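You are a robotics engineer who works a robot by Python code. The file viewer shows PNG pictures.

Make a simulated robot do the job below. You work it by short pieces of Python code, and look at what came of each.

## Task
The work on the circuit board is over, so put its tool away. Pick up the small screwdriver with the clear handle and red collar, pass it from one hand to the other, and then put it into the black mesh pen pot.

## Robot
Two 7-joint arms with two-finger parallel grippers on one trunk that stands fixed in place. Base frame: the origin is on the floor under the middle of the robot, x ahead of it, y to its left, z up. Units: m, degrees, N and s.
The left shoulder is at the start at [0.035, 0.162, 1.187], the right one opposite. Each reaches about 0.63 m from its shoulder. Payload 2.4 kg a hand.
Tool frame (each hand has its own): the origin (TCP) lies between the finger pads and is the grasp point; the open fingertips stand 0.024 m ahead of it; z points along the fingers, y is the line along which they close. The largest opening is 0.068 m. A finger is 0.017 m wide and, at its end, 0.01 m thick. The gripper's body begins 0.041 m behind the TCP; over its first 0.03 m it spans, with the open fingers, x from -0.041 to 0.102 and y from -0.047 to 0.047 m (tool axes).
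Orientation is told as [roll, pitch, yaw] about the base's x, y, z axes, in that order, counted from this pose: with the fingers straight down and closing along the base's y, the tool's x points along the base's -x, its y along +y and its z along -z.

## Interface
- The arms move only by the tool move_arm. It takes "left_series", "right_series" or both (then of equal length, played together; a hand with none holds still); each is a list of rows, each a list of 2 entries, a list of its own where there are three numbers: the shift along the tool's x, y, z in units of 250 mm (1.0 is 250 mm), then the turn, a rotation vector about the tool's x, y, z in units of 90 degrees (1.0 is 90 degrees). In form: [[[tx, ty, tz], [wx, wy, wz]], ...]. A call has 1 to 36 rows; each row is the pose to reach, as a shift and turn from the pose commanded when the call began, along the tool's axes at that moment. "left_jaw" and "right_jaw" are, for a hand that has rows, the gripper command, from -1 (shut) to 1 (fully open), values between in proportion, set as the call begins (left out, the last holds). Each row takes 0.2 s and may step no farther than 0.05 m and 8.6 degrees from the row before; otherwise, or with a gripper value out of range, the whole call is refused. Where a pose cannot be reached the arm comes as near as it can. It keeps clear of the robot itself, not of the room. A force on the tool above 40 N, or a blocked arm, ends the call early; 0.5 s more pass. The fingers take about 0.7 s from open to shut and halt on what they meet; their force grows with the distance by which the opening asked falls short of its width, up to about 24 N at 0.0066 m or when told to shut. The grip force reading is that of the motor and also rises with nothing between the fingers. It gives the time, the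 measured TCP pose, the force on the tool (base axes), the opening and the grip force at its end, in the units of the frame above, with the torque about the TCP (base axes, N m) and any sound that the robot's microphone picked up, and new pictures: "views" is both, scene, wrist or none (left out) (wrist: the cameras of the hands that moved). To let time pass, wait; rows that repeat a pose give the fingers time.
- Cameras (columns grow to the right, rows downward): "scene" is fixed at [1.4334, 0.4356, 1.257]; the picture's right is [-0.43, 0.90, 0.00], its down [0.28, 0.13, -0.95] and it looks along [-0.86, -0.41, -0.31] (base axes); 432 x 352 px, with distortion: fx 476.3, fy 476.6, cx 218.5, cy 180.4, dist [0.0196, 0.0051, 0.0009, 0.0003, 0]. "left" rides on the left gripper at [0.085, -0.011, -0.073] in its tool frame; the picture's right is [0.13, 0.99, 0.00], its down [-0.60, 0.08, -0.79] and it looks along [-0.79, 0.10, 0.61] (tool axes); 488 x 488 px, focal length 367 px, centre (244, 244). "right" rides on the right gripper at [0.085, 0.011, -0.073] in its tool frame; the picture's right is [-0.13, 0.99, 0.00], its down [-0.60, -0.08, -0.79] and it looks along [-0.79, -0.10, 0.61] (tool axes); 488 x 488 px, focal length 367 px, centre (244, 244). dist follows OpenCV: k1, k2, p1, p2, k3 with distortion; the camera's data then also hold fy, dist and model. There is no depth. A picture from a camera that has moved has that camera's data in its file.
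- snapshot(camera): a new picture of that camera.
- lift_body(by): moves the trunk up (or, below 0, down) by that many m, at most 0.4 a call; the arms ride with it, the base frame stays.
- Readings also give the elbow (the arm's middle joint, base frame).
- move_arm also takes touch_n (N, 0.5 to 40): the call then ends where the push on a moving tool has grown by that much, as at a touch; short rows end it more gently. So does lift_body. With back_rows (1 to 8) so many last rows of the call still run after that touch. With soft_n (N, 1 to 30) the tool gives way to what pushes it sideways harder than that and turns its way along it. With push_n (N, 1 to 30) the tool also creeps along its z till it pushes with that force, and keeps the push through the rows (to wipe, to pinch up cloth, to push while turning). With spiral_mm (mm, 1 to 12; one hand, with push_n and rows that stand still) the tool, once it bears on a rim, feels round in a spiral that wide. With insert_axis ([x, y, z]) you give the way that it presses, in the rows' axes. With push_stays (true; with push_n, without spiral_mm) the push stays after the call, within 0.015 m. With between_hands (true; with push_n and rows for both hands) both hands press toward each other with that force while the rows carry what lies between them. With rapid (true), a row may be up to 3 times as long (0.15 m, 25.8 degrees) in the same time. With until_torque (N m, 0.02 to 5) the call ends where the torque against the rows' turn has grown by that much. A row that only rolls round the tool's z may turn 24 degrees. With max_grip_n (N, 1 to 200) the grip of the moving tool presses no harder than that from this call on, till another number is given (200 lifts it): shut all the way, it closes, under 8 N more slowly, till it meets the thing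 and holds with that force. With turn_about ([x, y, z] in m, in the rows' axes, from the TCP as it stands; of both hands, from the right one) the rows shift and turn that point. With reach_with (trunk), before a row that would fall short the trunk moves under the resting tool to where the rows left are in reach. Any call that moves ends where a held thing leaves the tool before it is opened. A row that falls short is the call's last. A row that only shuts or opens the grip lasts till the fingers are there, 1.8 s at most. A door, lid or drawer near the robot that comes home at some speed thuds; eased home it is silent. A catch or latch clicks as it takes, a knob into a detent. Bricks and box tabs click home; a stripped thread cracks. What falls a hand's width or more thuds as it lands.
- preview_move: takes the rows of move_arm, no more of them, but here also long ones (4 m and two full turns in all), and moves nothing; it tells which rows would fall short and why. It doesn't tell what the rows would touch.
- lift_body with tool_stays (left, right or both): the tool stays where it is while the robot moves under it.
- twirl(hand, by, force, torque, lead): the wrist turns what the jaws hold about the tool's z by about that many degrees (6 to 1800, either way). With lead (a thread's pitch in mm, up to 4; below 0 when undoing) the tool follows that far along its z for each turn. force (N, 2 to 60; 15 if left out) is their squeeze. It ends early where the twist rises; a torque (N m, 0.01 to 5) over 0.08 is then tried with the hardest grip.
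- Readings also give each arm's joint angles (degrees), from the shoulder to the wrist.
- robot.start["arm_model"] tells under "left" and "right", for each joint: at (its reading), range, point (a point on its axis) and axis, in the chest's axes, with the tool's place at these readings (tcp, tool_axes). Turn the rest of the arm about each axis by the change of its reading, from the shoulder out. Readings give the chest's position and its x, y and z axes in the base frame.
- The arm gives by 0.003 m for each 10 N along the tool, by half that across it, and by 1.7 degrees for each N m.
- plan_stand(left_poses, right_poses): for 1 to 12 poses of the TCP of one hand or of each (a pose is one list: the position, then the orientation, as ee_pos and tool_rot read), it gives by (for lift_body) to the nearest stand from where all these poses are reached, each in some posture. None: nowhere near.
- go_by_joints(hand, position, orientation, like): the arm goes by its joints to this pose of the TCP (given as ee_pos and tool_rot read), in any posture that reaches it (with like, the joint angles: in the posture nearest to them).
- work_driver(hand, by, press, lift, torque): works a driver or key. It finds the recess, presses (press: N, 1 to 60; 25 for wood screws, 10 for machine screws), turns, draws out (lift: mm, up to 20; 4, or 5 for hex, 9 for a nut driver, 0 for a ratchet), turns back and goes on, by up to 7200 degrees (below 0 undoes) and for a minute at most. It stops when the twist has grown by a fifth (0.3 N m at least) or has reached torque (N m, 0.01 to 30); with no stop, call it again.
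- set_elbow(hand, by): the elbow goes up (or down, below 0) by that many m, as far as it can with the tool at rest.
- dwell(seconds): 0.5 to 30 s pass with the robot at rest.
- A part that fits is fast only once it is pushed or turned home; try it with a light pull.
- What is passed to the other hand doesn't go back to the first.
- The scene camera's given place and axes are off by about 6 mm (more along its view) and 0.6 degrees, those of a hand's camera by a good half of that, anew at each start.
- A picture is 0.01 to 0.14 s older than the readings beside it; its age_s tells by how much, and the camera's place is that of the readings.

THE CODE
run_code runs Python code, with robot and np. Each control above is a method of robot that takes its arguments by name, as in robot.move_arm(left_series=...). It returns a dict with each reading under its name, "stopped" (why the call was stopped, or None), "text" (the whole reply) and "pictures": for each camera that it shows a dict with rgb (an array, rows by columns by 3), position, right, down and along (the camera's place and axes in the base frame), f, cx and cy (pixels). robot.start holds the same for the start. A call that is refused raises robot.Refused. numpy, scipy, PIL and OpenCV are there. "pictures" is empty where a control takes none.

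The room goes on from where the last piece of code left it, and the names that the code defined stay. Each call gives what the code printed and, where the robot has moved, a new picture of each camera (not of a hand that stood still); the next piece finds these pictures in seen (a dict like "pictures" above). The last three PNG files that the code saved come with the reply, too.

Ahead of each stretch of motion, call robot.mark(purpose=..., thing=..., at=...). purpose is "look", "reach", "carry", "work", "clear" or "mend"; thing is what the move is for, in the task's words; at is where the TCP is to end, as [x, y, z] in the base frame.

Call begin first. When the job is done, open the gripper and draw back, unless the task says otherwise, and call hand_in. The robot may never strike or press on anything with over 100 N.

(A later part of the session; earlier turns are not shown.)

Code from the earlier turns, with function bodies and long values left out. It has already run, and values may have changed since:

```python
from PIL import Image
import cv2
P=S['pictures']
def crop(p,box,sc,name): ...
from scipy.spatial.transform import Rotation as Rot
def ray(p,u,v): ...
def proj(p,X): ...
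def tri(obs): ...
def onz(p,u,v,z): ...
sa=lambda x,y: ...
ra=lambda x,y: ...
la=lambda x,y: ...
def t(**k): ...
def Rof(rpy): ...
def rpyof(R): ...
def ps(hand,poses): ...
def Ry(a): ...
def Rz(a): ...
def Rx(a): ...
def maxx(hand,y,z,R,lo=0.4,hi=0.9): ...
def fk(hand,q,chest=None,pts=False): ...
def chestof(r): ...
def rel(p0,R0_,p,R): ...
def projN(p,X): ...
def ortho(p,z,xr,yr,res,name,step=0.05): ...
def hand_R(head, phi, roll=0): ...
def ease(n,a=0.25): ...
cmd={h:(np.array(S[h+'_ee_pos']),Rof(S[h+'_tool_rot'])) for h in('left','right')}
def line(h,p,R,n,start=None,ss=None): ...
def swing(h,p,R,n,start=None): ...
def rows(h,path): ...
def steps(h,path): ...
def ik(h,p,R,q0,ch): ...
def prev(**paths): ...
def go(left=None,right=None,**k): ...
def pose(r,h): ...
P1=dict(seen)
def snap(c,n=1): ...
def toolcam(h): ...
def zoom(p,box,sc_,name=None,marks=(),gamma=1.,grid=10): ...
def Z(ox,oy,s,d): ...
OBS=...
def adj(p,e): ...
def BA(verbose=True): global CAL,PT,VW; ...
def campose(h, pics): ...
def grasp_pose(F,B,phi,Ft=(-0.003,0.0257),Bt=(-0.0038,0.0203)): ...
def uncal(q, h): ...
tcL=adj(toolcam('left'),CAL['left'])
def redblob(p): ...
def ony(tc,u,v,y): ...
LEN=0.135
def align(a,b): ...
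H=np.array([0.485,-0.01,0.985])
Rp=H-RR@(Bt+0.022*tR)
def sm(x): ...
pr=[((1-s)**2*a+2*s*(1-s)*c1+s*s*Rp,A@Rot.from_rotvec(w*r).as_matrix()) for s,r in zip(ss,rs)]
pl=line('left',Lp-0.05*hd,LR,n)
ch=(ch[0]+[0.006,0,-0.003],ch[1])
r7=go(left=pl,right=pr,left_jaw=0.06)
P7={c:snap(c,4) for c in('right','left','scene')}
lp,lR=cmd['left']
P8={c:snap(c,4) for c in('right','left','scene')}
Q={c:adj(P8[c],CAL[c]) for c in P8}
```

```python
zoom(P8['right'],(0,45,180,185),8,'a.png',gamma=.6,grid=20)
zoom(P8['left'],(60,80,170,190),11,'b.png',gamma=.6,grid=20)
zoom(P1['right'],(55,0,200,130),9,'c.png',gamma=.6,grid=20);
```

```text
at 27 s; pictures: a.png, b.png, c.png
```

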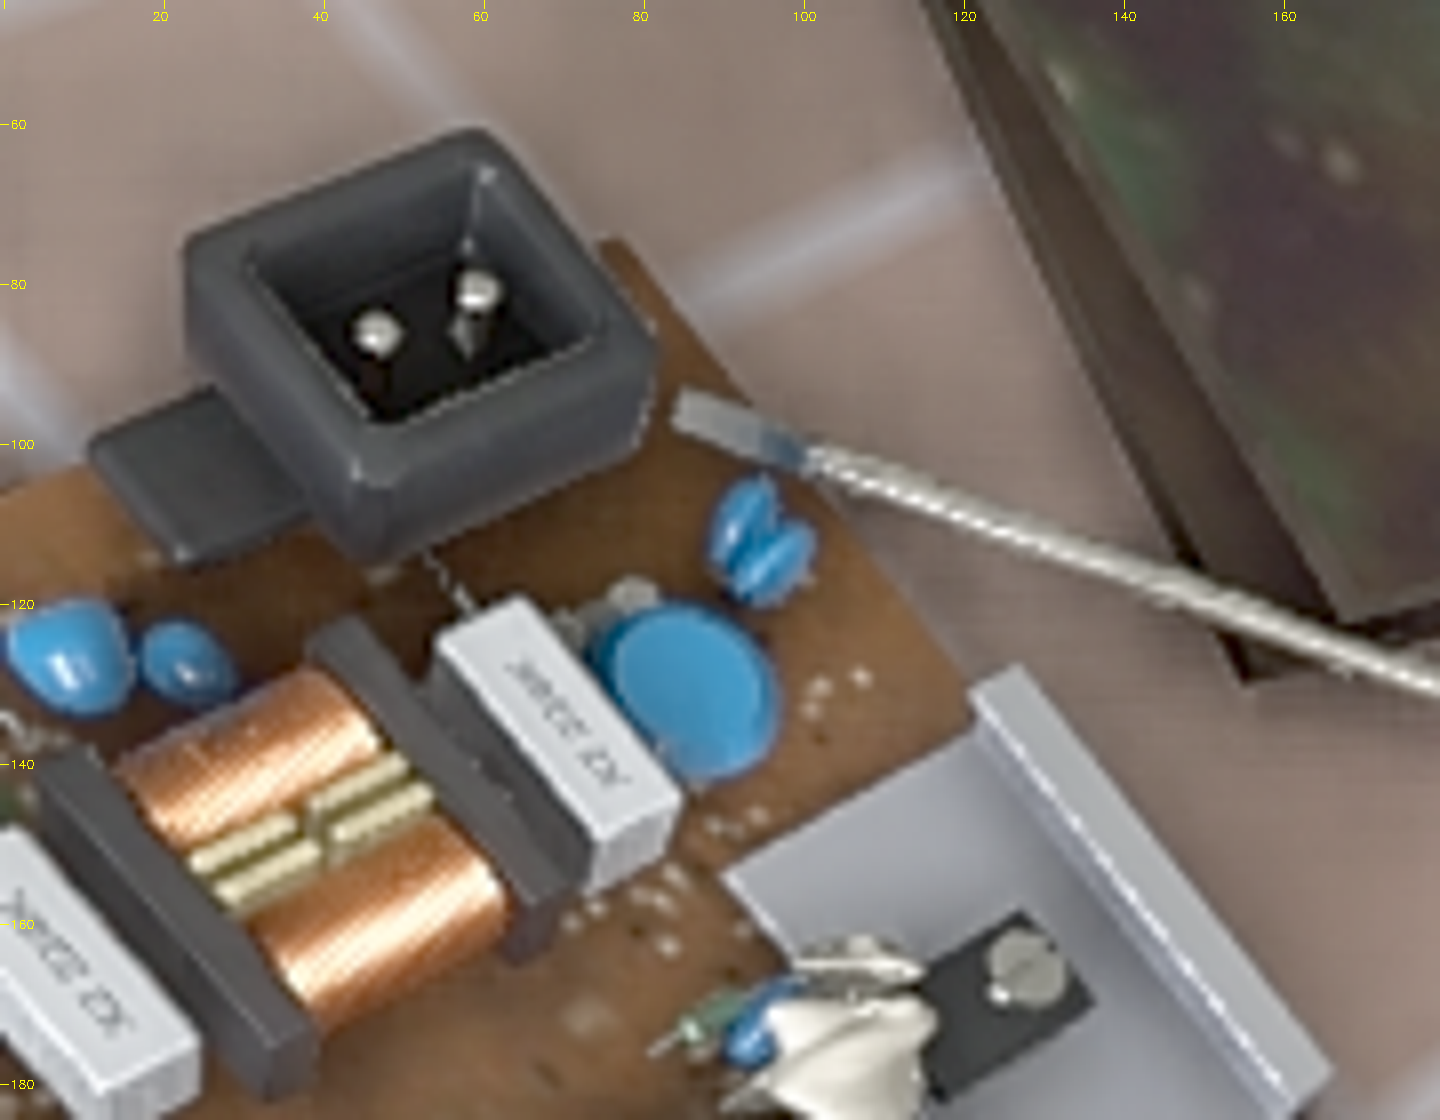

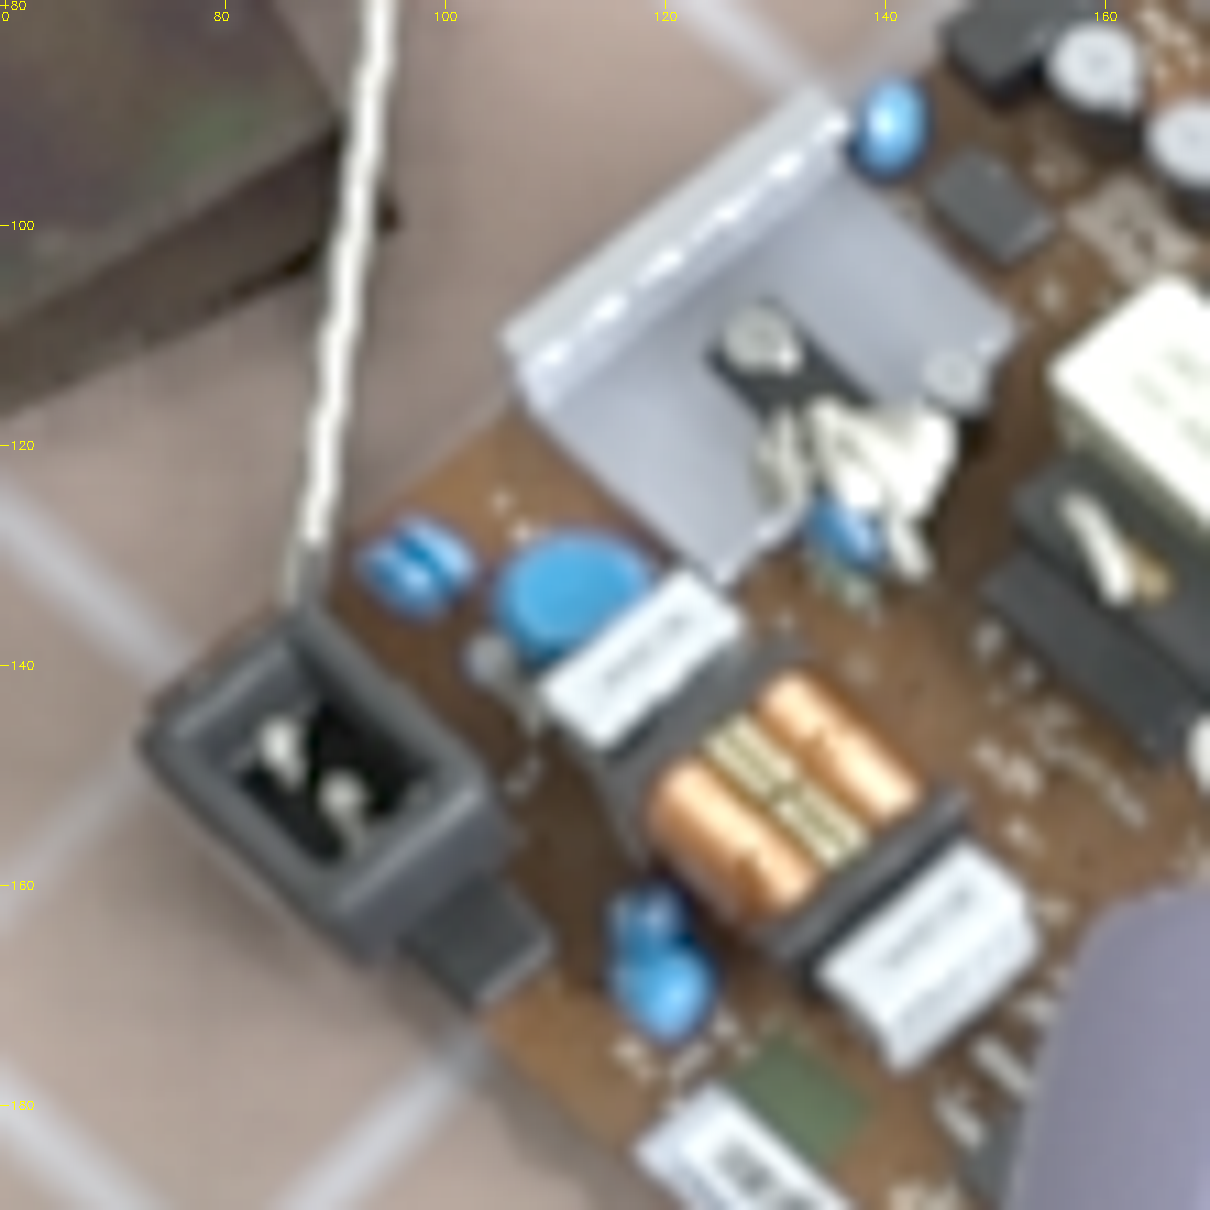

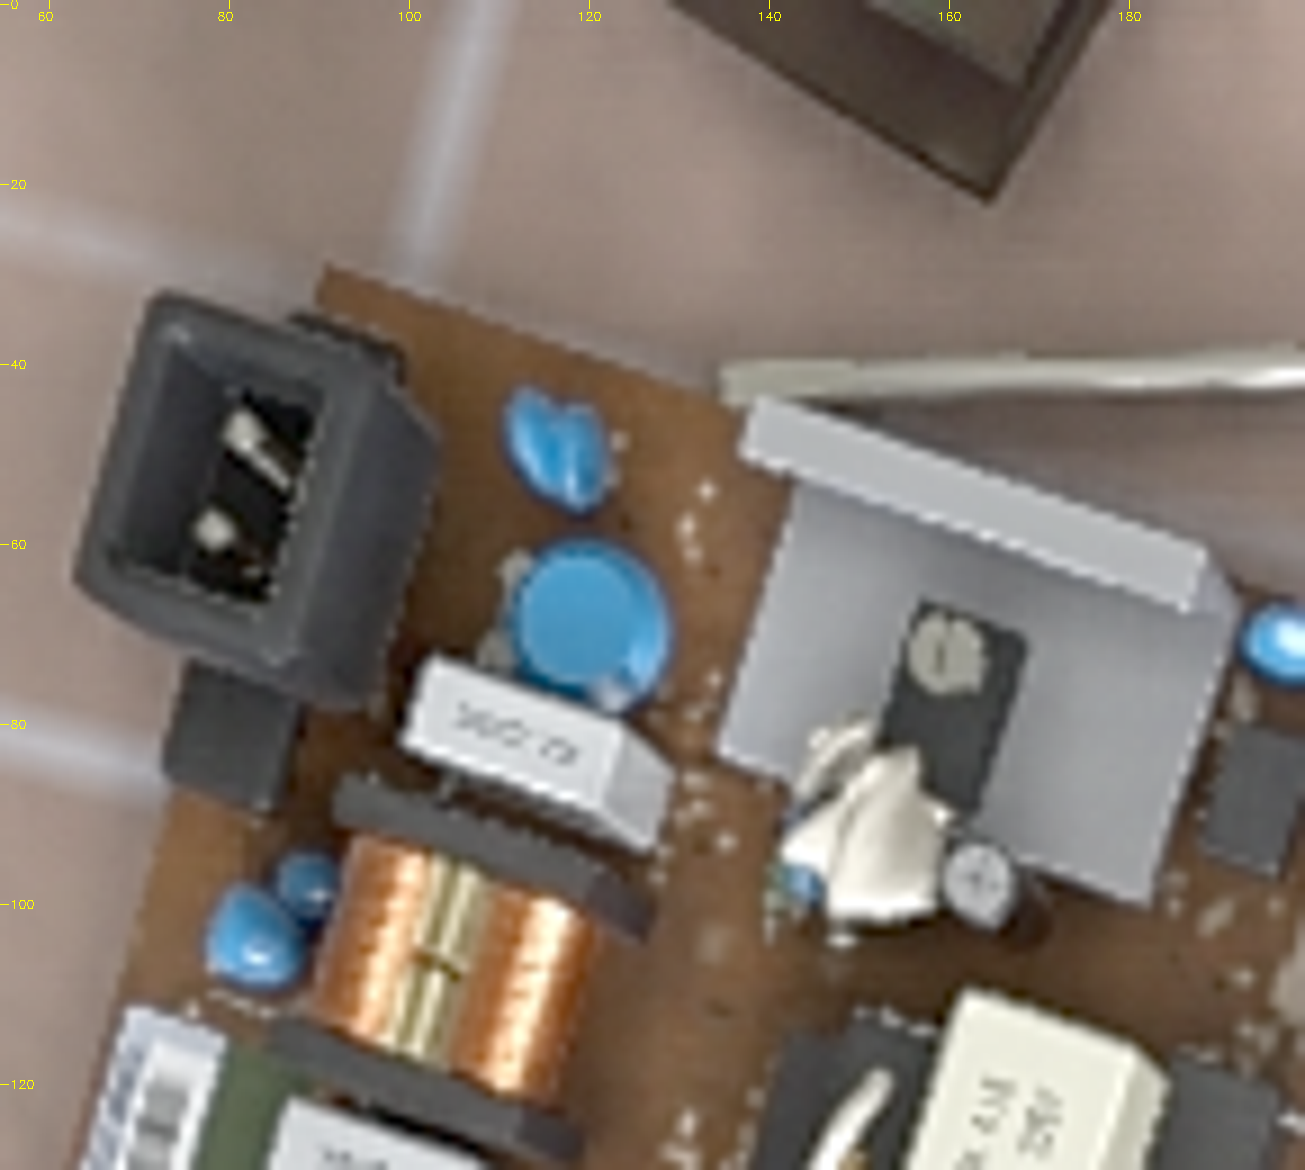

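```python
qR,qL,qS,q1=VW[-3],VW[-2],VW[-1],VW[2]
A_=Z(0,45,8,dict(x2a=(520,595),x2b=(680,797),choke=(316,830),iecA=(598,338),iecB=(250,255),iecC=(388,427),sb=(760,540),glue=(870,1030),hsb=(720,877),hs3=(1020,663),hs2=(970,690),sT=(1345,622),sB=(1245,685)))
B_=Z(60,80,11,dict(x2a=(538,690),x2b=(690,567),choke=(782,797),iecA=(297,650),iecB=(330,875),iecC=(447,775),sb=(417,566),glue=(890,450),hsb=(722,588),hs3=(498,340),sT=(335,130),sB=(400,222)))
C_=Z(55,0,9,dict(x2a=(433,655),x2b=(626,727),choke=(437,963),iecA=(325,400),iecB=(122,545),iecC=(268,603),sb=(555,447),glue=(875,835),hsb=(718,752),hs3=(763,393),hs2=(738,455),sT=(1022,88),sB=(990,204)))
for k in A_: print(k,*tri([(q,d[k]) for q,d in((qR,A_),(qL,B_),(q1,C_)) if k in d]))
def plane(q,a,b):
    o,d1=ray(q,*a);_,d2=ray(q,*b);n=np.cross(d1,d2);return o,n/np.linalg.norm(n)
def hit(q,uv,pl_):
    o,d=ray(q,*uv);return o+d*((pl_[0]-o)@pl_[1])/(d@pl_[1])
d=Z(60,80,11,dict(a=(378,5),b=(309,570)));PL=plane(qL,d['a'],d['b'])
tip=hit(qR,(84.1,95.5),PL);face=hit(qR,(191.5,135.3),PL);print(tip,face,np.linalg.norm(tip-face),hit(qR,(244.5,154.5),PL))
zoom(P8['scene'],(130,270,220,310),16,'c.png',[proj(qS,tip+(face-tip)*s) for s in np.linspace(0,1.76,9)],gamma=.75,grid=20);
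```

```text
x2a [0.6225 0.0176 0.7557] [array([ 0.2, -0.2]), array([0.1, 0.2]), array([-0.1, -0. ])]
x2b [ 0.6204 -0.001   0.7568] [array([0.5, 0.2]), array([-0.1,  0.1]), array([-0.2,  0.2])]
choke [0.5977 0.0109 0.7567] [array([-0.4,  0.1]), array([0.2, 0. ]), array([-0.1, -0.5])]
iecA [0.6401 0.0298 0.7587] [array([-0.5, -0.4]), array([0.2, 0. ]), array([ 0.2, -0.3])]
iecB [0.6234 0.0451 0.7586] [array([0.4, 0.9]), array([-1. , -0.3]), array([-0.2,  0.9])]
iecC [0.6218 0.0306 0.7593] [array([-0.1,  0.5]), array([-0.7, -0.3]), array([0. , 0.7])]
sb [0.6435 0.0141 0.7495] [array([-0.3, -0.1]), array([-0.1, -0.1]), array([0.1, 0.1])]
glue [ 0.6174 -0.0234  0.7551] [array([-0.9,  3.1]), array([-1.6, -0.8]), array([-0.7, -0.1])]
hsb [ 0.6226 -0.0046  0.7456] [array([-0.2, -0.1]), array([-0.3, -0.2]), array([0.2, 0.4])]
hs3 [ 0.6497 -0.0067  0.7575] [array([-0.1,  0.1]), array([-0.1, -0. ]), array([-0., -0.])]
hs2 [ 0.6438 -0.0066  0.7593] [array([-0., -0.]), array([-0., -0.])]
sT [ 0.6842 -0.0171  0.7454] [array([-0.4,  0.6]), array([0.2, 0.1]), array([-0.3, -1.2])]
sB [ 0.6755 -0.0152  0.7405] [array([ 0. , -0.5]), array([0.2, 0.2]), array([ 0.2, -0.1])]
[0.6477 0.0268 0.746 ] [ 0.6948 -0.0343  0.7439] 0.077189295660942 [ 0.7234 -0.0721  0.7439]
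at 27 s; pictures: c.png
```

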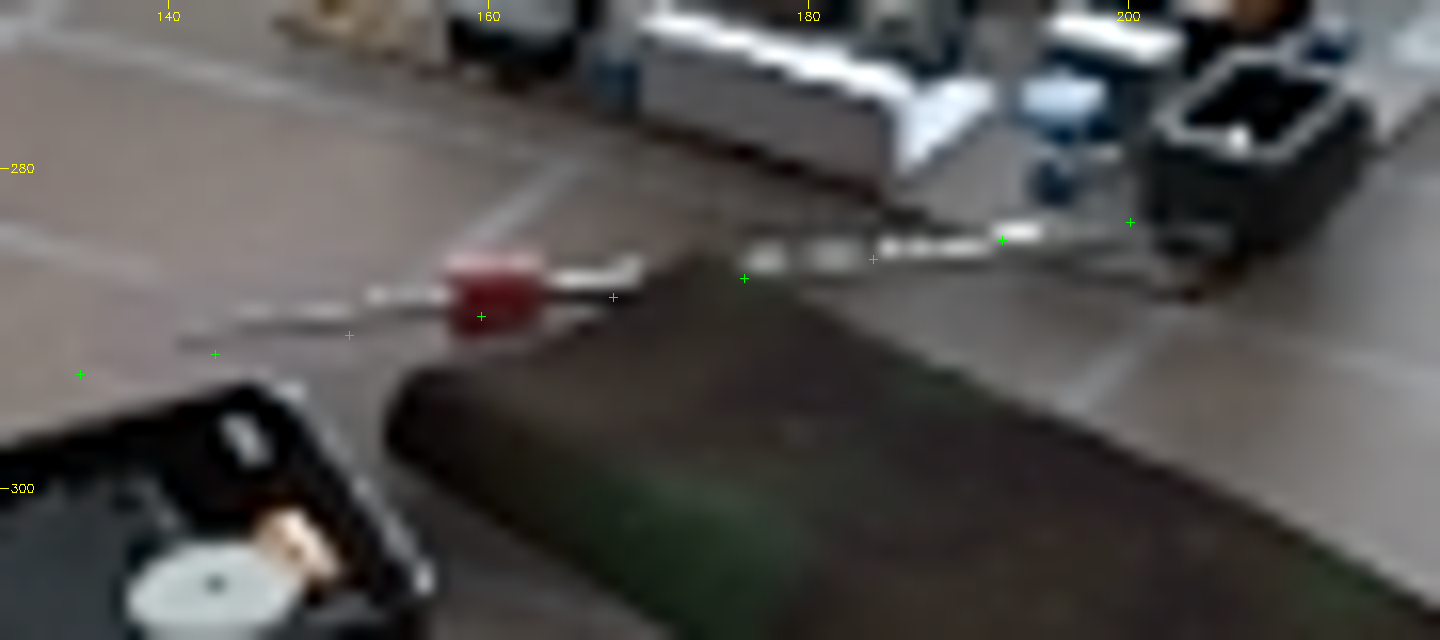

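```python
tcR=adj(toolcam('right'),CAL['right']);tcL=adj(toolcam('left'),CAL['left'])
def wire(im,q,pose_,box,org,s,col):
    p,R=pose_;c=[[x,y,z] for x in box[0] for y in box[1] for z in box[2]]
    uv=[((proj(q,p+R@np.array(v))+.5-org)*s).astype(int) for v in c]
    for i in range(8):
        for b in(1,2,4):
            if not i&b: cv2.line(im,tuple(int(v) for v in uv[i]),tuple(int(v) for v in uv[i|b]),col,1)
for h,q,box,n in(('left',qL,(240,80,320,170),'a.png'),('right',qR,(135,135,215,220),'b.png')):
    ps_=uncal(q,h);print(ps_[0],rpyof(ps_[1]))
    im=zoom(P8['scene'],box,12,gamma=.5)
    wire(im,qS,ps_,((-.041,-.018),(-.018,.018),(-.085,-.045)),np.array(box[:2]),12,(255,0,0))
    if h=='left': wire(im,qS,ps_,((-.0085,.0085),(-.028,-.018),(-.034,.024)),np.array(box[:2]),12,(0,255,0))
    Image.fromarray(im).save(n)
im=zoom(P['scene'],(135,0,325,105),8,gamma=.5)
for h,q in(('right',VW[0]),('left',VW[1])):
    wire(im,VW[4],uncal(q,h),((-.041,-.018),(-.018,.018),(-.085,-.045)),np.array([135,0]),8,(255,0,0))
    wire(im,VW[4],uncal(q,h),((-.0085,.0085),(.034,.044),(-.034,.024)),np.array([135,0]),8,(0,255,0))
Image.fromarray(im).save('c.png')
```

```text
[0.4368 0.074  1.0126] [ -0.0449  64.9043 124.9636]
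[ 0.5839 -0.0794  0.8941] [ 58.9364  44.9007 -84.9224]
at 27 s; pictures: a.png, b.png, c.png
```

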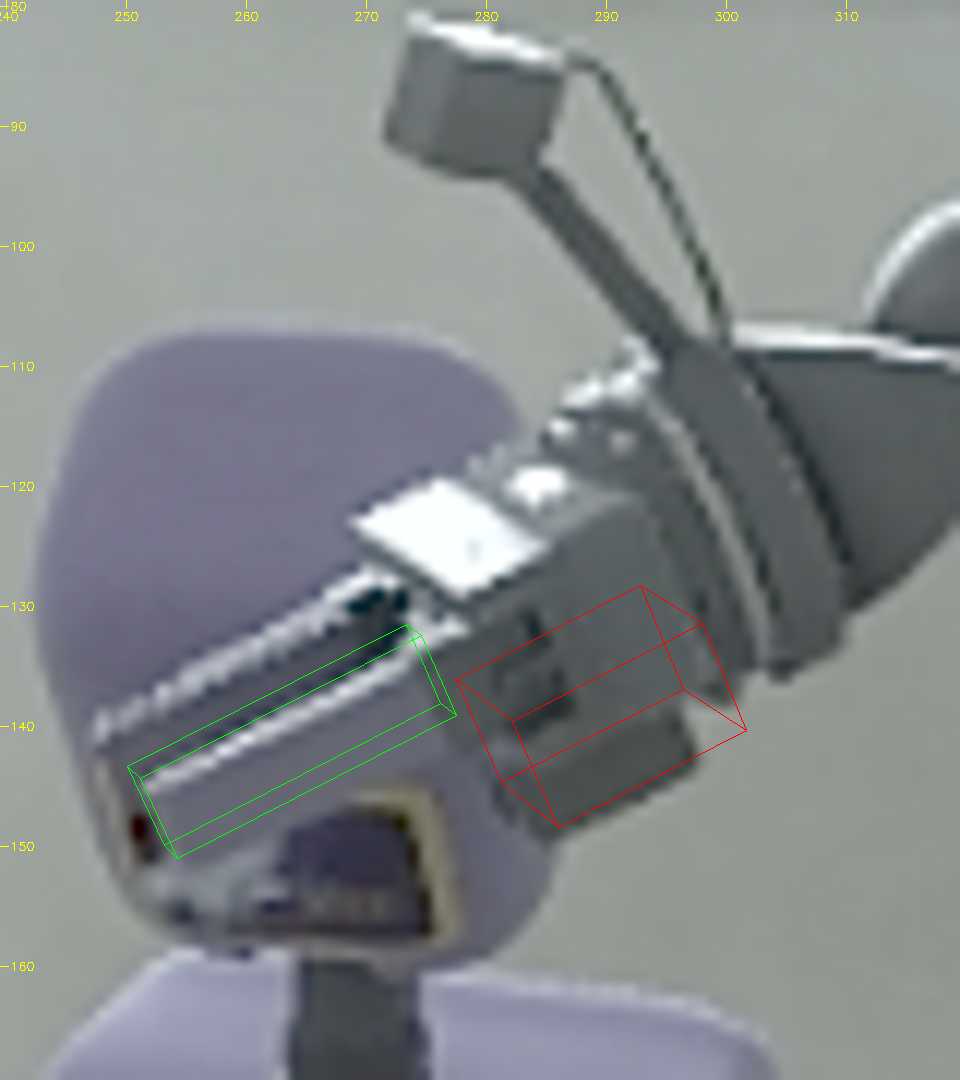

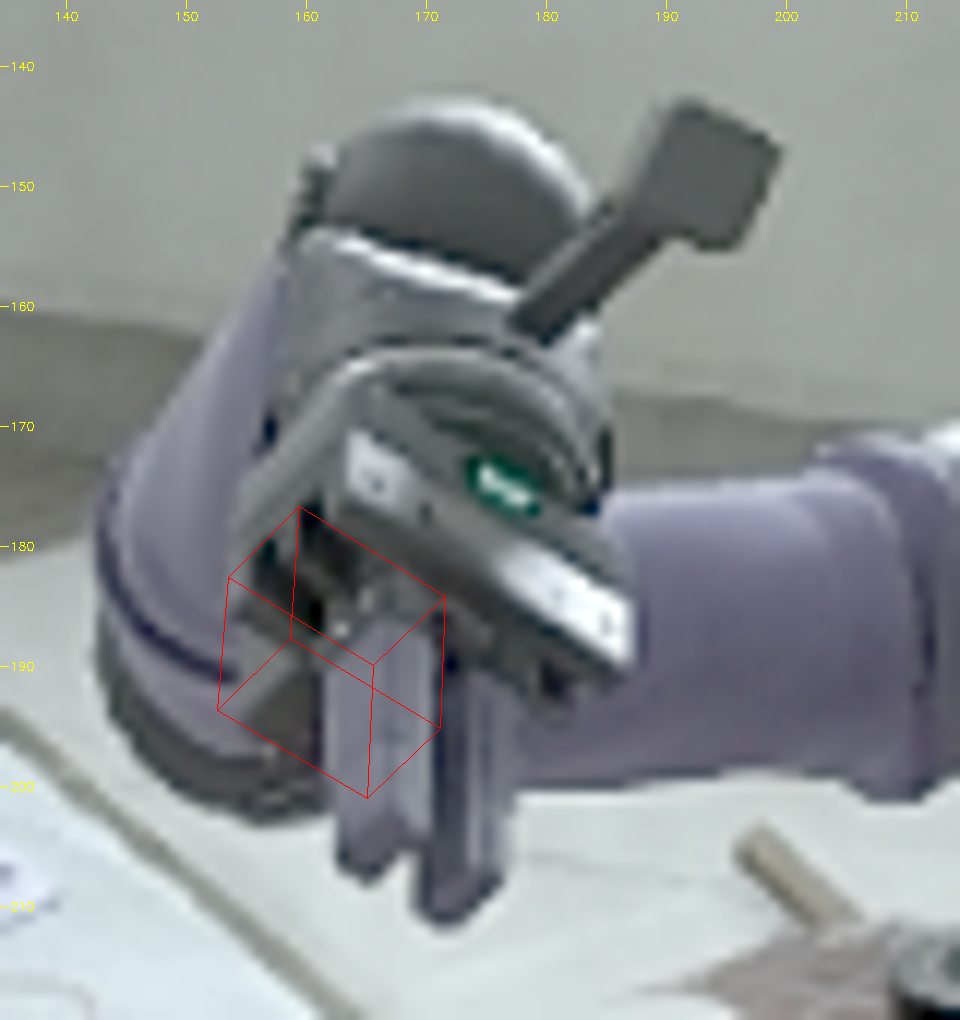

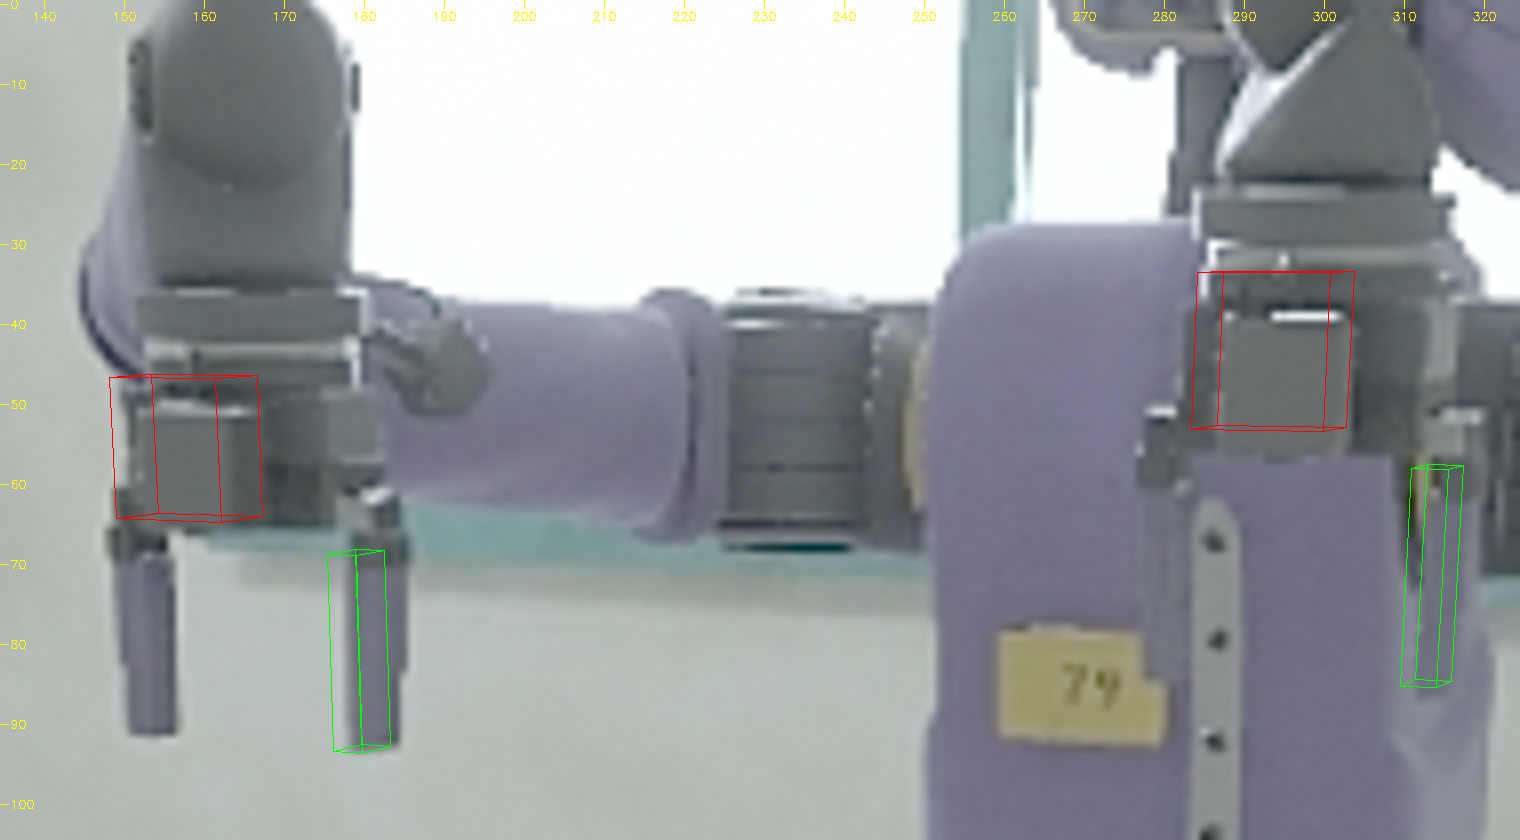

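```python
def boxpts(b,d=0.002):
    g=[np.linspace(lo,hi,max(2,int(abs(hi-lo)/d)+1)) for lo,hi in b];X=np.stack(np.meshgrid(*g,indexing='ij'),-1)
    m=np.ones(X.shape[:3],bool);m[1:-1,1:-1,1:-1]=0;return X[m]
def gboxes(g,h='right'):
    o={}
    for n,s in(('FL',-1),('FR',1)):
        o[n]=[((-.0085,.0085),sorted((s*g/2,s*(g/2+.01))),(0.006,.024)),((-.0085,.0085),sorted((s*g/2,s*(g/2+.012))),(-.032,0.006)),((-.011,.011),sorted((s*g/2,s*(g/2+.013))),(-.05,-.03))]
    o['body']=[((-.041,-.018),(-.017,.017),(-.075,-.041)),((-.022,.026),(-.038,.038),(-.08,-.041)),((-.036,.036),(-.036,.036),(-.11,-.08)),((-.03,.03),(-.03,.03),(-.19,-.11))]
    y=0.011*(1 if h=='right' else -1);o['cam']=[((.07,.115),(y-.018,y+.018),(-.105,-.058))]
    return o
# centre x,y, half sizes, turn, top
OB={'pcb':(.592,-.028,.057,.076,-4,.7445),'hs':(.645,-.027,.003,.021,-5,.7585),'iec':(.632,.038,.014,.012,-4,.7595),'sb':(.6435,.014,.0045,.0045,0,.7515),'disc':(.629,.007,.007,.007,0,.7535),
'x2':(.618,.008,.004,.01,-4,.757),'choke':(.598,.011,.016,.014,-4,.758),'glue':(.618,-.024,.01,.015,0,.758),'tr':(.586,-.044,.02,.009,-4,.7636),'caps':(.622,-.069,.011,.0045,0,.756),'blk':(.641,-.071,.0045,.008,-4,.753),'blue':(.6433,-.0533,.004,.004,0,.752),
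'caps2':(.567,-.087,.005,.011,0,.753),'wh':(.596,-.09,.012,.005,0,.752),'stone':(.7215,.048,.0275,.074,-17.5,.752),'box':(.775,-.04,.03,.03,38,.757),'pot':(.539,.1195,.041,.041,0,.835),'meter':(.45,.04,.04,.068,-20,.775),'table':(.7,.2,.5,.375,0,.7395)}
def sdf(X,o):
    d=(X-[o[0],o[1],0])@Rz(o[4]);q=np.stack([np.abs(d[:,0])-o[2],np.abs(d[:,1])-o[3],X[:,2]-o[5]],1)
    return np.linalg.norm(np.maximum(q,0),axis=1)+np.minimum(q.max(1),0)
def sd_sdf(X,butt,t):
    d=X-butt;a=d@t;r=np.linalg.norm(d-np.outer(a,t),axis=1);out=[]
    for lo,hi,rad in((0,.036,.0068),(.036,.058,.0057),(.058,.135,.0016)):
        q=np.stack([np.maximum(lo-a,a-hi),r-rad],1);out.append(np.linalg.norm(np.maximum(q,0),axis=1)+np.minimum(q.max(1),0))
    return np.min(out,0)
def clear(p,R,g,sd=None,lim=0.008,h='right'):
    res={}
    for n,bs in gboxes(g,h).items():
        X=np.vstack([boxpts(b,0.001 if n[0]=='F' else 0.003) for b in bs])@R.T+p
        for k,o in OB.items():
            m=sdf(X,o).min()
            if m<lim: res[n+'-'+k]=round(float(m*1000),1)
        if sd is not None:
            m=sd_sdf(X,*sd).min()
            if m<lim: res[n+'-SD']=round(float(m*1000),1)
    return res
face=np.array([0.6937,-0.0344,0.746]);tip=np.array([0.6477,0.0268,0.7462]);t_=(tip-face)/np.linalg.norm(tip-face);SD=(face-0.058*t_,t_)
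piv=np.array([0.6798,-0.016,0.746]);sp=(piv-SD[0])@t_
def about(a): t=Rz(a)[:,0];return piv-sp*t,t
cL=np.array([-0.0085,-0.044,0.024])
Rn=hand_R(-2,46,-17)
for c,sd in(([0.653,0.009,0.7425],SD),([0.6535,0.007,0.7425],SD),([0.654,0.006,0.7425],SD),([0.655,0.005,0.7425],SD),([0.664,0.007,0.7425],about(112)),([0.674,0.008,0.7425],about(92)),([0.676,0.008,0.7425],about(88))):
    p=np.array(c)-Rn@cL;print(c,clear(p,Rn,.068,sd),round(np.linalg.norm(p-0.166*Rn[:,2]-[0.119,-0.162,0.779]),4))
print(Rn)
```

```text
[0.653, 0.009, 0.7425] {'FL-pcb': -0.2, 'FL-hs': 5.6, 'FL-sb': -0.3, 'FL-disc': 3.4, 'FL-table': 3.0, 'FL-SD': 0.3} 0.4464
[0.6535, 0.007, 0.7425] {'FL-pcb': 0.1, 'FL-hs': 3.6, 'FL-sb': 1.5, 'FL-disc': 3.7, 'FL-table': 3.0, 'FL-SD': 0.9} 0.4462
[0.654, 0.006, 0.7425] {'FL-pcb': 0.3, 'FL-hs': 2.6, 'FL-sb': 2.5, 'FL-disc': 4.1, 'FL-table': 3.0, 'FL-SD': 1.0} 0.4464
[0.655, 0.005, 0.7425] {'FL-pcb': 1.0, 'FL-hs': 1.6, 'FL-sb': 3.7, 'FL-disc': 4.8, 'FL-table': 3.0, 'FL-SD': 0.9} 0.447
[0.664, 0.007, 0.7425] {'FL-pcb': 7.2, 'FL-hs': 4.4, 'FL-sb': 4.1, 'FL-stone': 3.4, 'FL-table': 3.0, 'FL-SD': 0.0} 0.4559
[0.674, 0.008, 0.7425] {'FL-stone': -2.6, 'FL-table': 3.0, 'FL-SD': -0.5, 'FR-SD': 7.3} 0.4655
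[0.676, 0.008, 0.7425] {'FL-stone': -3.5, 'FL-table': 3.0, 'FL-SD': -0.7} 0.4673
[[ 0.6741  0.1696  0.7189]
 [ 0.269  -0.9628 -0.0251]
 [ 0.6879  0.2103 -0.6947]]
at 27 s; pictures: none, as the robot has not moved
```

```python
OB['stone']=(.7245,.047,.0245,.074,-17.5,.752)
Rn=hand_R(0,49,-14)
CN=[[0.648,0.008,0.764],[0.653,0.008,0.752],[0.656,0.008,0.745],[0.666,0.008,0.7442],[0.676,0.008,0.7442]]
for c,sd in zip(CN,(SD,SD,SD,about(114),about(92))):
    p=np.array(c)-Rn@cL;print(c,clear(p,Rn,.068,sd),round(np.linalg.norm(p-0.166*Rn[:,2]-[0.119,-0.162,0.779]),4))
cmd['right']=uncal(qR,'right');cmd['left']=uncal(qL,'left')
def bez(h,c1,p,R,n,start=None,rs=None):
    a,A=start or cmd[h];w=Rot.from_matrix(A.T@R).as_rotvec();ss=ease(n)
    return [((1-s)**2*a+2*s*(1-s)*np.array(c1)+s*s*np.array(p),A@Rot.from_rotvec(w*r).as_matrix()) for s,r in zip(ss,ss if rs is None else rs)]
pA=np.array(CN[0])-Rn@cL
pr=bez('right',pA+[-0.02,0,0.05],pA,Rn,16,rs=np.r_[ease(14),1,1]);print(pA,steps('right',pr))
print(prev(right=pr+[(np.array(c)-Rn@cL,Rn) for c in CN[1:]]))
print([clear(p,R,.068,SD,0.012) for p,R in pr[::3]])
q=np.array(r7['right_joint angles'])
for p,R in pr+[(np.array(c)-Rn@cL,Rn) for c in CN[1:]]: q,e=ik('right',p,R,q,ch)
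print(q,e,fk('right',q,ch,True)[2][3:6])
```

```text
[0.648, 0.008, 0.764] {} 0.4365
[0.653, 0.008, 0.752] {'FL-pcb': 7.6, 'FL-hs': 4.5, 'FL-sb': 4.0, 'FL-SD': 7.6} 0.4378
[0.656, 0.008, 0.745] {'FL-pcb': 3.2, 'FL-hs': 4.1, 'FL-sb': 1.6, 'FL-disc': 6.2, 'FL-table': 5.5, 'FL-SD': 1.1, 'body-tr': 6.9} 0.4388
[0.666, 0.008, 0.7442] {'FL-hs': 5.2, 'FL-sb': 5.8, 'FL-table': 4.7, 'FL-SD': -0.7, 'body-tr': 6.2} 0.4479
[0.676, 0.008, 0.7442] {'FL-stone': 1.0, 'FL-table': 4.7, 'FL-SD': -0.5, 'FR-SD': 7.4} 0.4572
[ 0.6423 -0.0326  0.794 ] (np.float64(0.01187622334448456), np.float64(4.8943364328607295))
every row is in reach
[{}, {}, {}, {}, {}, {'FL-hs': 8.7}]
[ 118.982    -2.0692  -63.4918   33.2562 -135.6853   68.0387   20.1726] 0.07098176224744955 [array([ 0.3554, -0.1285,  0.8173]), array([ 0.427 , -0.1108,  0.8329]), array([ 0.5449, -0.0326,  0.883 ])]
at 27 s; pictures: scene
```

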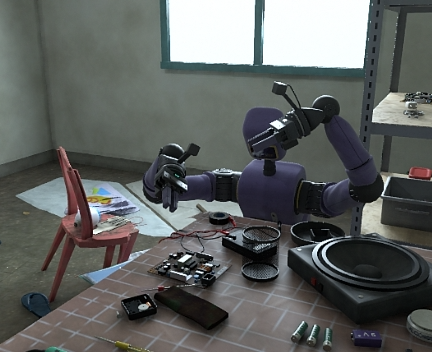

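```python
THING='small screwdriver with the clear handle and red collar'
robot.mark(purpose='mend',thing=THING,at=[float(x) for x in np.array(CN[-1])-Rn@cL])
r9=go(right=pr,right_jaw=1)
P9=snap('right',4)
def camat(pose_,tc): 
    p,R=pose_;return dict(tc,position=p+R@tc['position'],right=R@tc['right'],down=R@tc['down'],along=R@tc['along'])
for k in A_: PT[k]=tri([(q,d[k]) for q,d in((qR,A_),(qL,B_),(q1,C_)) if k in d])[0]
q=camat(cmd['right'],tcR)
zoom(P9,(0,0,488,330),3,'a.png',[proj(q,X) for X in [PT[k] for k in('p1','p2','iecA','iecB','iecC','sB','hs','hs3','screw','blue','c1','c5','rA','rB','x2a','inner2')]+[tip,face]],grid=20,gamma=.7);
```

```text
clock: 31.0
left_ee_pos: [0.4369, 0.0759, 1.0118]
left_tool_rot: [-0.1, 65.0, 125.0]
left_force: [0.9, -0.1, 0.3]
left_moment: [-0.02, -0.05, -0.04]
left_finger_gap: 0.0359
left_finger_force: 0.1
left_joint angles: [142.3, 38.4, -51.8, 82.0, -72.8, 81.3, 7.2]
left_elbow: [0.277, 0.2963, 0.8937]
right_ee_pos: [0.6439, -0.0331, 0.7951]
right_tool_rot: [15.7, 47.5, -159.0]
right_force: [0.2, 0.5, 1.1]
right_moment: [0.05, -0.01, 0.01]
right_finger_gap: 0.0682
right_finger_force: 0.0
right_joint angles: [118.7, 5.0, -63.6, 51.7, -136.3, 77.6, 27.5]
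right_elbow: [0.3519, -0.1624, 0.8187]
right joints allow a turn about the tool's z of: [150.0, -200.0]
trunk travel left (down, up): [-0.002, 0.847]
chest position: [0.1015, 0.0017, 0.7873]
chest axes: [[0.9212, -0.0004, -0.389], [0.0, 1.0, -0.001], [0.389, 0.0009, 0.9212]]
at 31 s; pictures: scene, right, a.png
```

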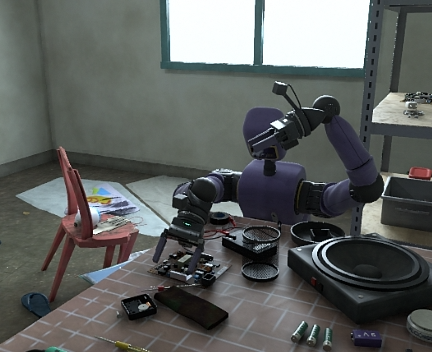

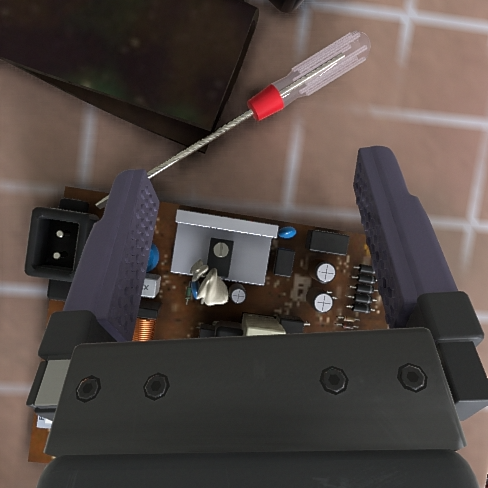

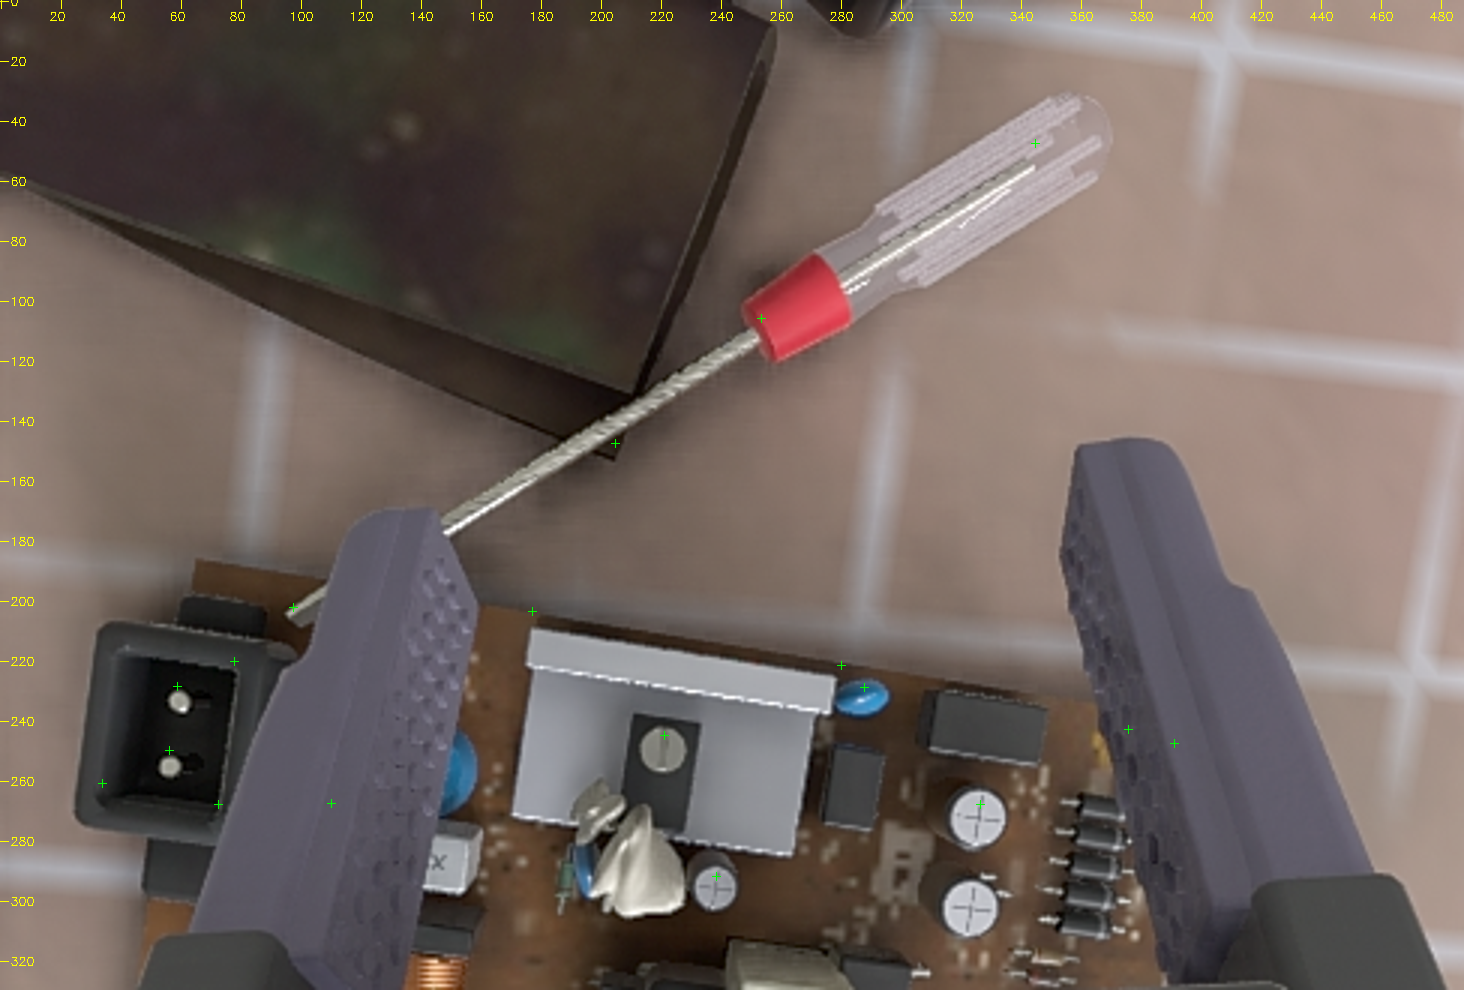

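```python
OBS.append(('right',P9,Z(0,0,3,dict(p1=(169,766),p2=(180,701),stone=(617,462),hs=(837,677),hs2=(526,664),hs3=(530,628),screw=(663,749),c5=(714,889),blue=(861,696),c1=(978,818),c2=(971,907),tip2=(290,619),inner2=(1031,163),stoneT=(634,393),stone2=(772,26),face2=(759,335),collar2=(797,309)))))
OBS[6][2]['face2']=(191.5,135.3);OBS[7][2].pop('face2')
BA(False)
for o,q in list(zip(OBS,VW))[-4:]: print({k:tuple((proj(q,PT[k])-o[2][k]).round(1).tolist()) for k in o[2] if k in PT and np.abs(proj(q,PT[k])-o[2][k]).max()>.6})
for k in('tip2','face2','collar2','inner2','stone','stoneT','stone2','hs3','X1','X2','rA','butt','tr1'):print(k,PT[k])
tcR=adj(toolcam('right'),CAL['right']);tcL=adj(toolcam('left'),CAL['left'])
Tp,TR=uncal(VW[-1],'right');print(Tp,rpyof(TR),cmd['right'][0],rpyof(cmd['right'][1]),Tp+TR@cL)
```

```text
rms 0.5208106739799084 2.490168301300571 [ 0.0002  0.0006 -0.0006]
right [-0.0025 -0.0018  0.0024] [-0.1486  0.2003 -0.4492]
left [ 0.0006 -0.003  -0.0063] [-0.0915  0.3522 -0.1251]
scene [ 0.0005  0.0001 -0.0001] [0.1288 0.3443 0.395 ]
{}
{'collar2': (-0.6, 1.2), 'stoneT': (-0.1, -0.9), 'stone2': (-0.0, -1.2)}
{'stoneT': (-0.0, 0.7)}
{}
tip2 [0.6481 0.0273 0.7455]
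face2 [ 0.6936 -0.0345  0.7456]
collar2 [ 0.6976 -0.0397  0.7462]
inner2 [ 0.7225 -0.072   0.7446]
stone [ 0.6749 -0.0156  0.7414]
stoneT [ 0.683  -0.0176  0.7485]
stone2 [ 0.7306 -0.032   0.755 ]
hs3 [ 0.6493 -0.0067  0.7584]
X1 [ 0.6541 -0.1437  0.7399]
X2 [ 0.6084 -0.1443  0.7404]
rA [ 0.6386 -0.1023  0.7442]
butt [ 0.6884 -0.128   0.7452]
tr1 [ 0.6058 -0.0376  0.763 ]
[ 0.6437 -0.0327  0.7945] [  15.7911   47.413  -159.1416] [ 0.6423 -0.0326  0.794 ] [  15.5518   47.0788 -159.1913] [0.6497 0.0079 0.7645]
at 31 s; pictures: none, as the robot has not moved
```

```python
from scipy.interpolate import PchipInterpolator
def through(pts_,n,a=0.2):
    pts_=np.array(pts_,float);s=np.r_[0,np.cumsum(np.linalg.norm(np.diff(pts_[:,:3],axis=0),axis=1))];return PchipInterpolator(s/s[-1],pts_)(ease(n,a))
cmd['right']=(Tp,TR)
cs=through([Tp+TR@cL,[0.6535,0.0073,0.751],[0.6568,0.0073,0.7445],[0.663,0.0073,0.743],[0.675,0.0073,0.743]],12)
pr=[(c-Rn@cL,Rn) for c in cs]
print([min(clear(p,R,.068).items(),key=lambda x:x[1],default=None) for p,R in pr])
r10=go(right=pr,touch_n=5)
P10=snap('right',4)
q=camat(cmd['right'],tcR)
LM=('p1','p2','stone','stoneT','hs','hs3','screw','blue','c1','c2','c5','rA','rB','X1','X2')
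zoom(P10,(0,0,488,330),3,'a.png',[proj(q,PT[k]) for k in LM],grid=20,gamma=.7);
```

```text
[None, ('FL-hs', 6.5), ('FL-hs', 4.8), ('FL-hs', 4.0), ('FL-sb', 3.2), ('FL-sb', 2.3), ('FL-sb', 2.6), ('FL-sb', 3.3), ('FL-table', 3.5), ('FL-table', 3.5), ('FL-stone', 1.6), ('FL-stone', 1.0)]
clock: 34.4
left_ee_pos: [0.4368, 0.0758, 1.0118]
left_tool_rot: [-0.1, 65.0, 125.0]
left_force: [-0.1, 0.3, 0.0]
left_moment: [0.01, -0.01, -0.03]
left_finger_gap: 0.0359
left_finger_force: 0.1
left_joint angles: [142.3, 38.3, -51.8, 82.0, -72.8, 81.3, 7.2]
left_elbow: [0.2786, 0.2954, 0.8985]
right_ee_pos: [0.6695, -0.0351, 0.7745]
right_tool_rot: [15.2, 46.7, -159.4]
right_force: [0.2, 0.3, 0.5]
right_moment: [0.0, 0.0, 0.0]
right_finger_gap: 0.0682
right_finger_force: 0.0
right_joint angles: [119.2, -1.9, -63.7, 33.2, -135.2, 68.1, 20.1]
right_elbow: [0.3475, -0.1281, 0.8229]
right joints allow a turn about the tool's z of: [160.0, -190.0]
trunk travel left (down, up): [-0.002, 0.847]
chest position: [0.1015, 0.0017, 0.7872]
chest axes: [[0.9212, -0.0004, -0.3891], [0.0, 1.0, -0.001], [0.3891, 0.0009, 0.9212]]
at 34 s; pictures: scene, right, a.png
```

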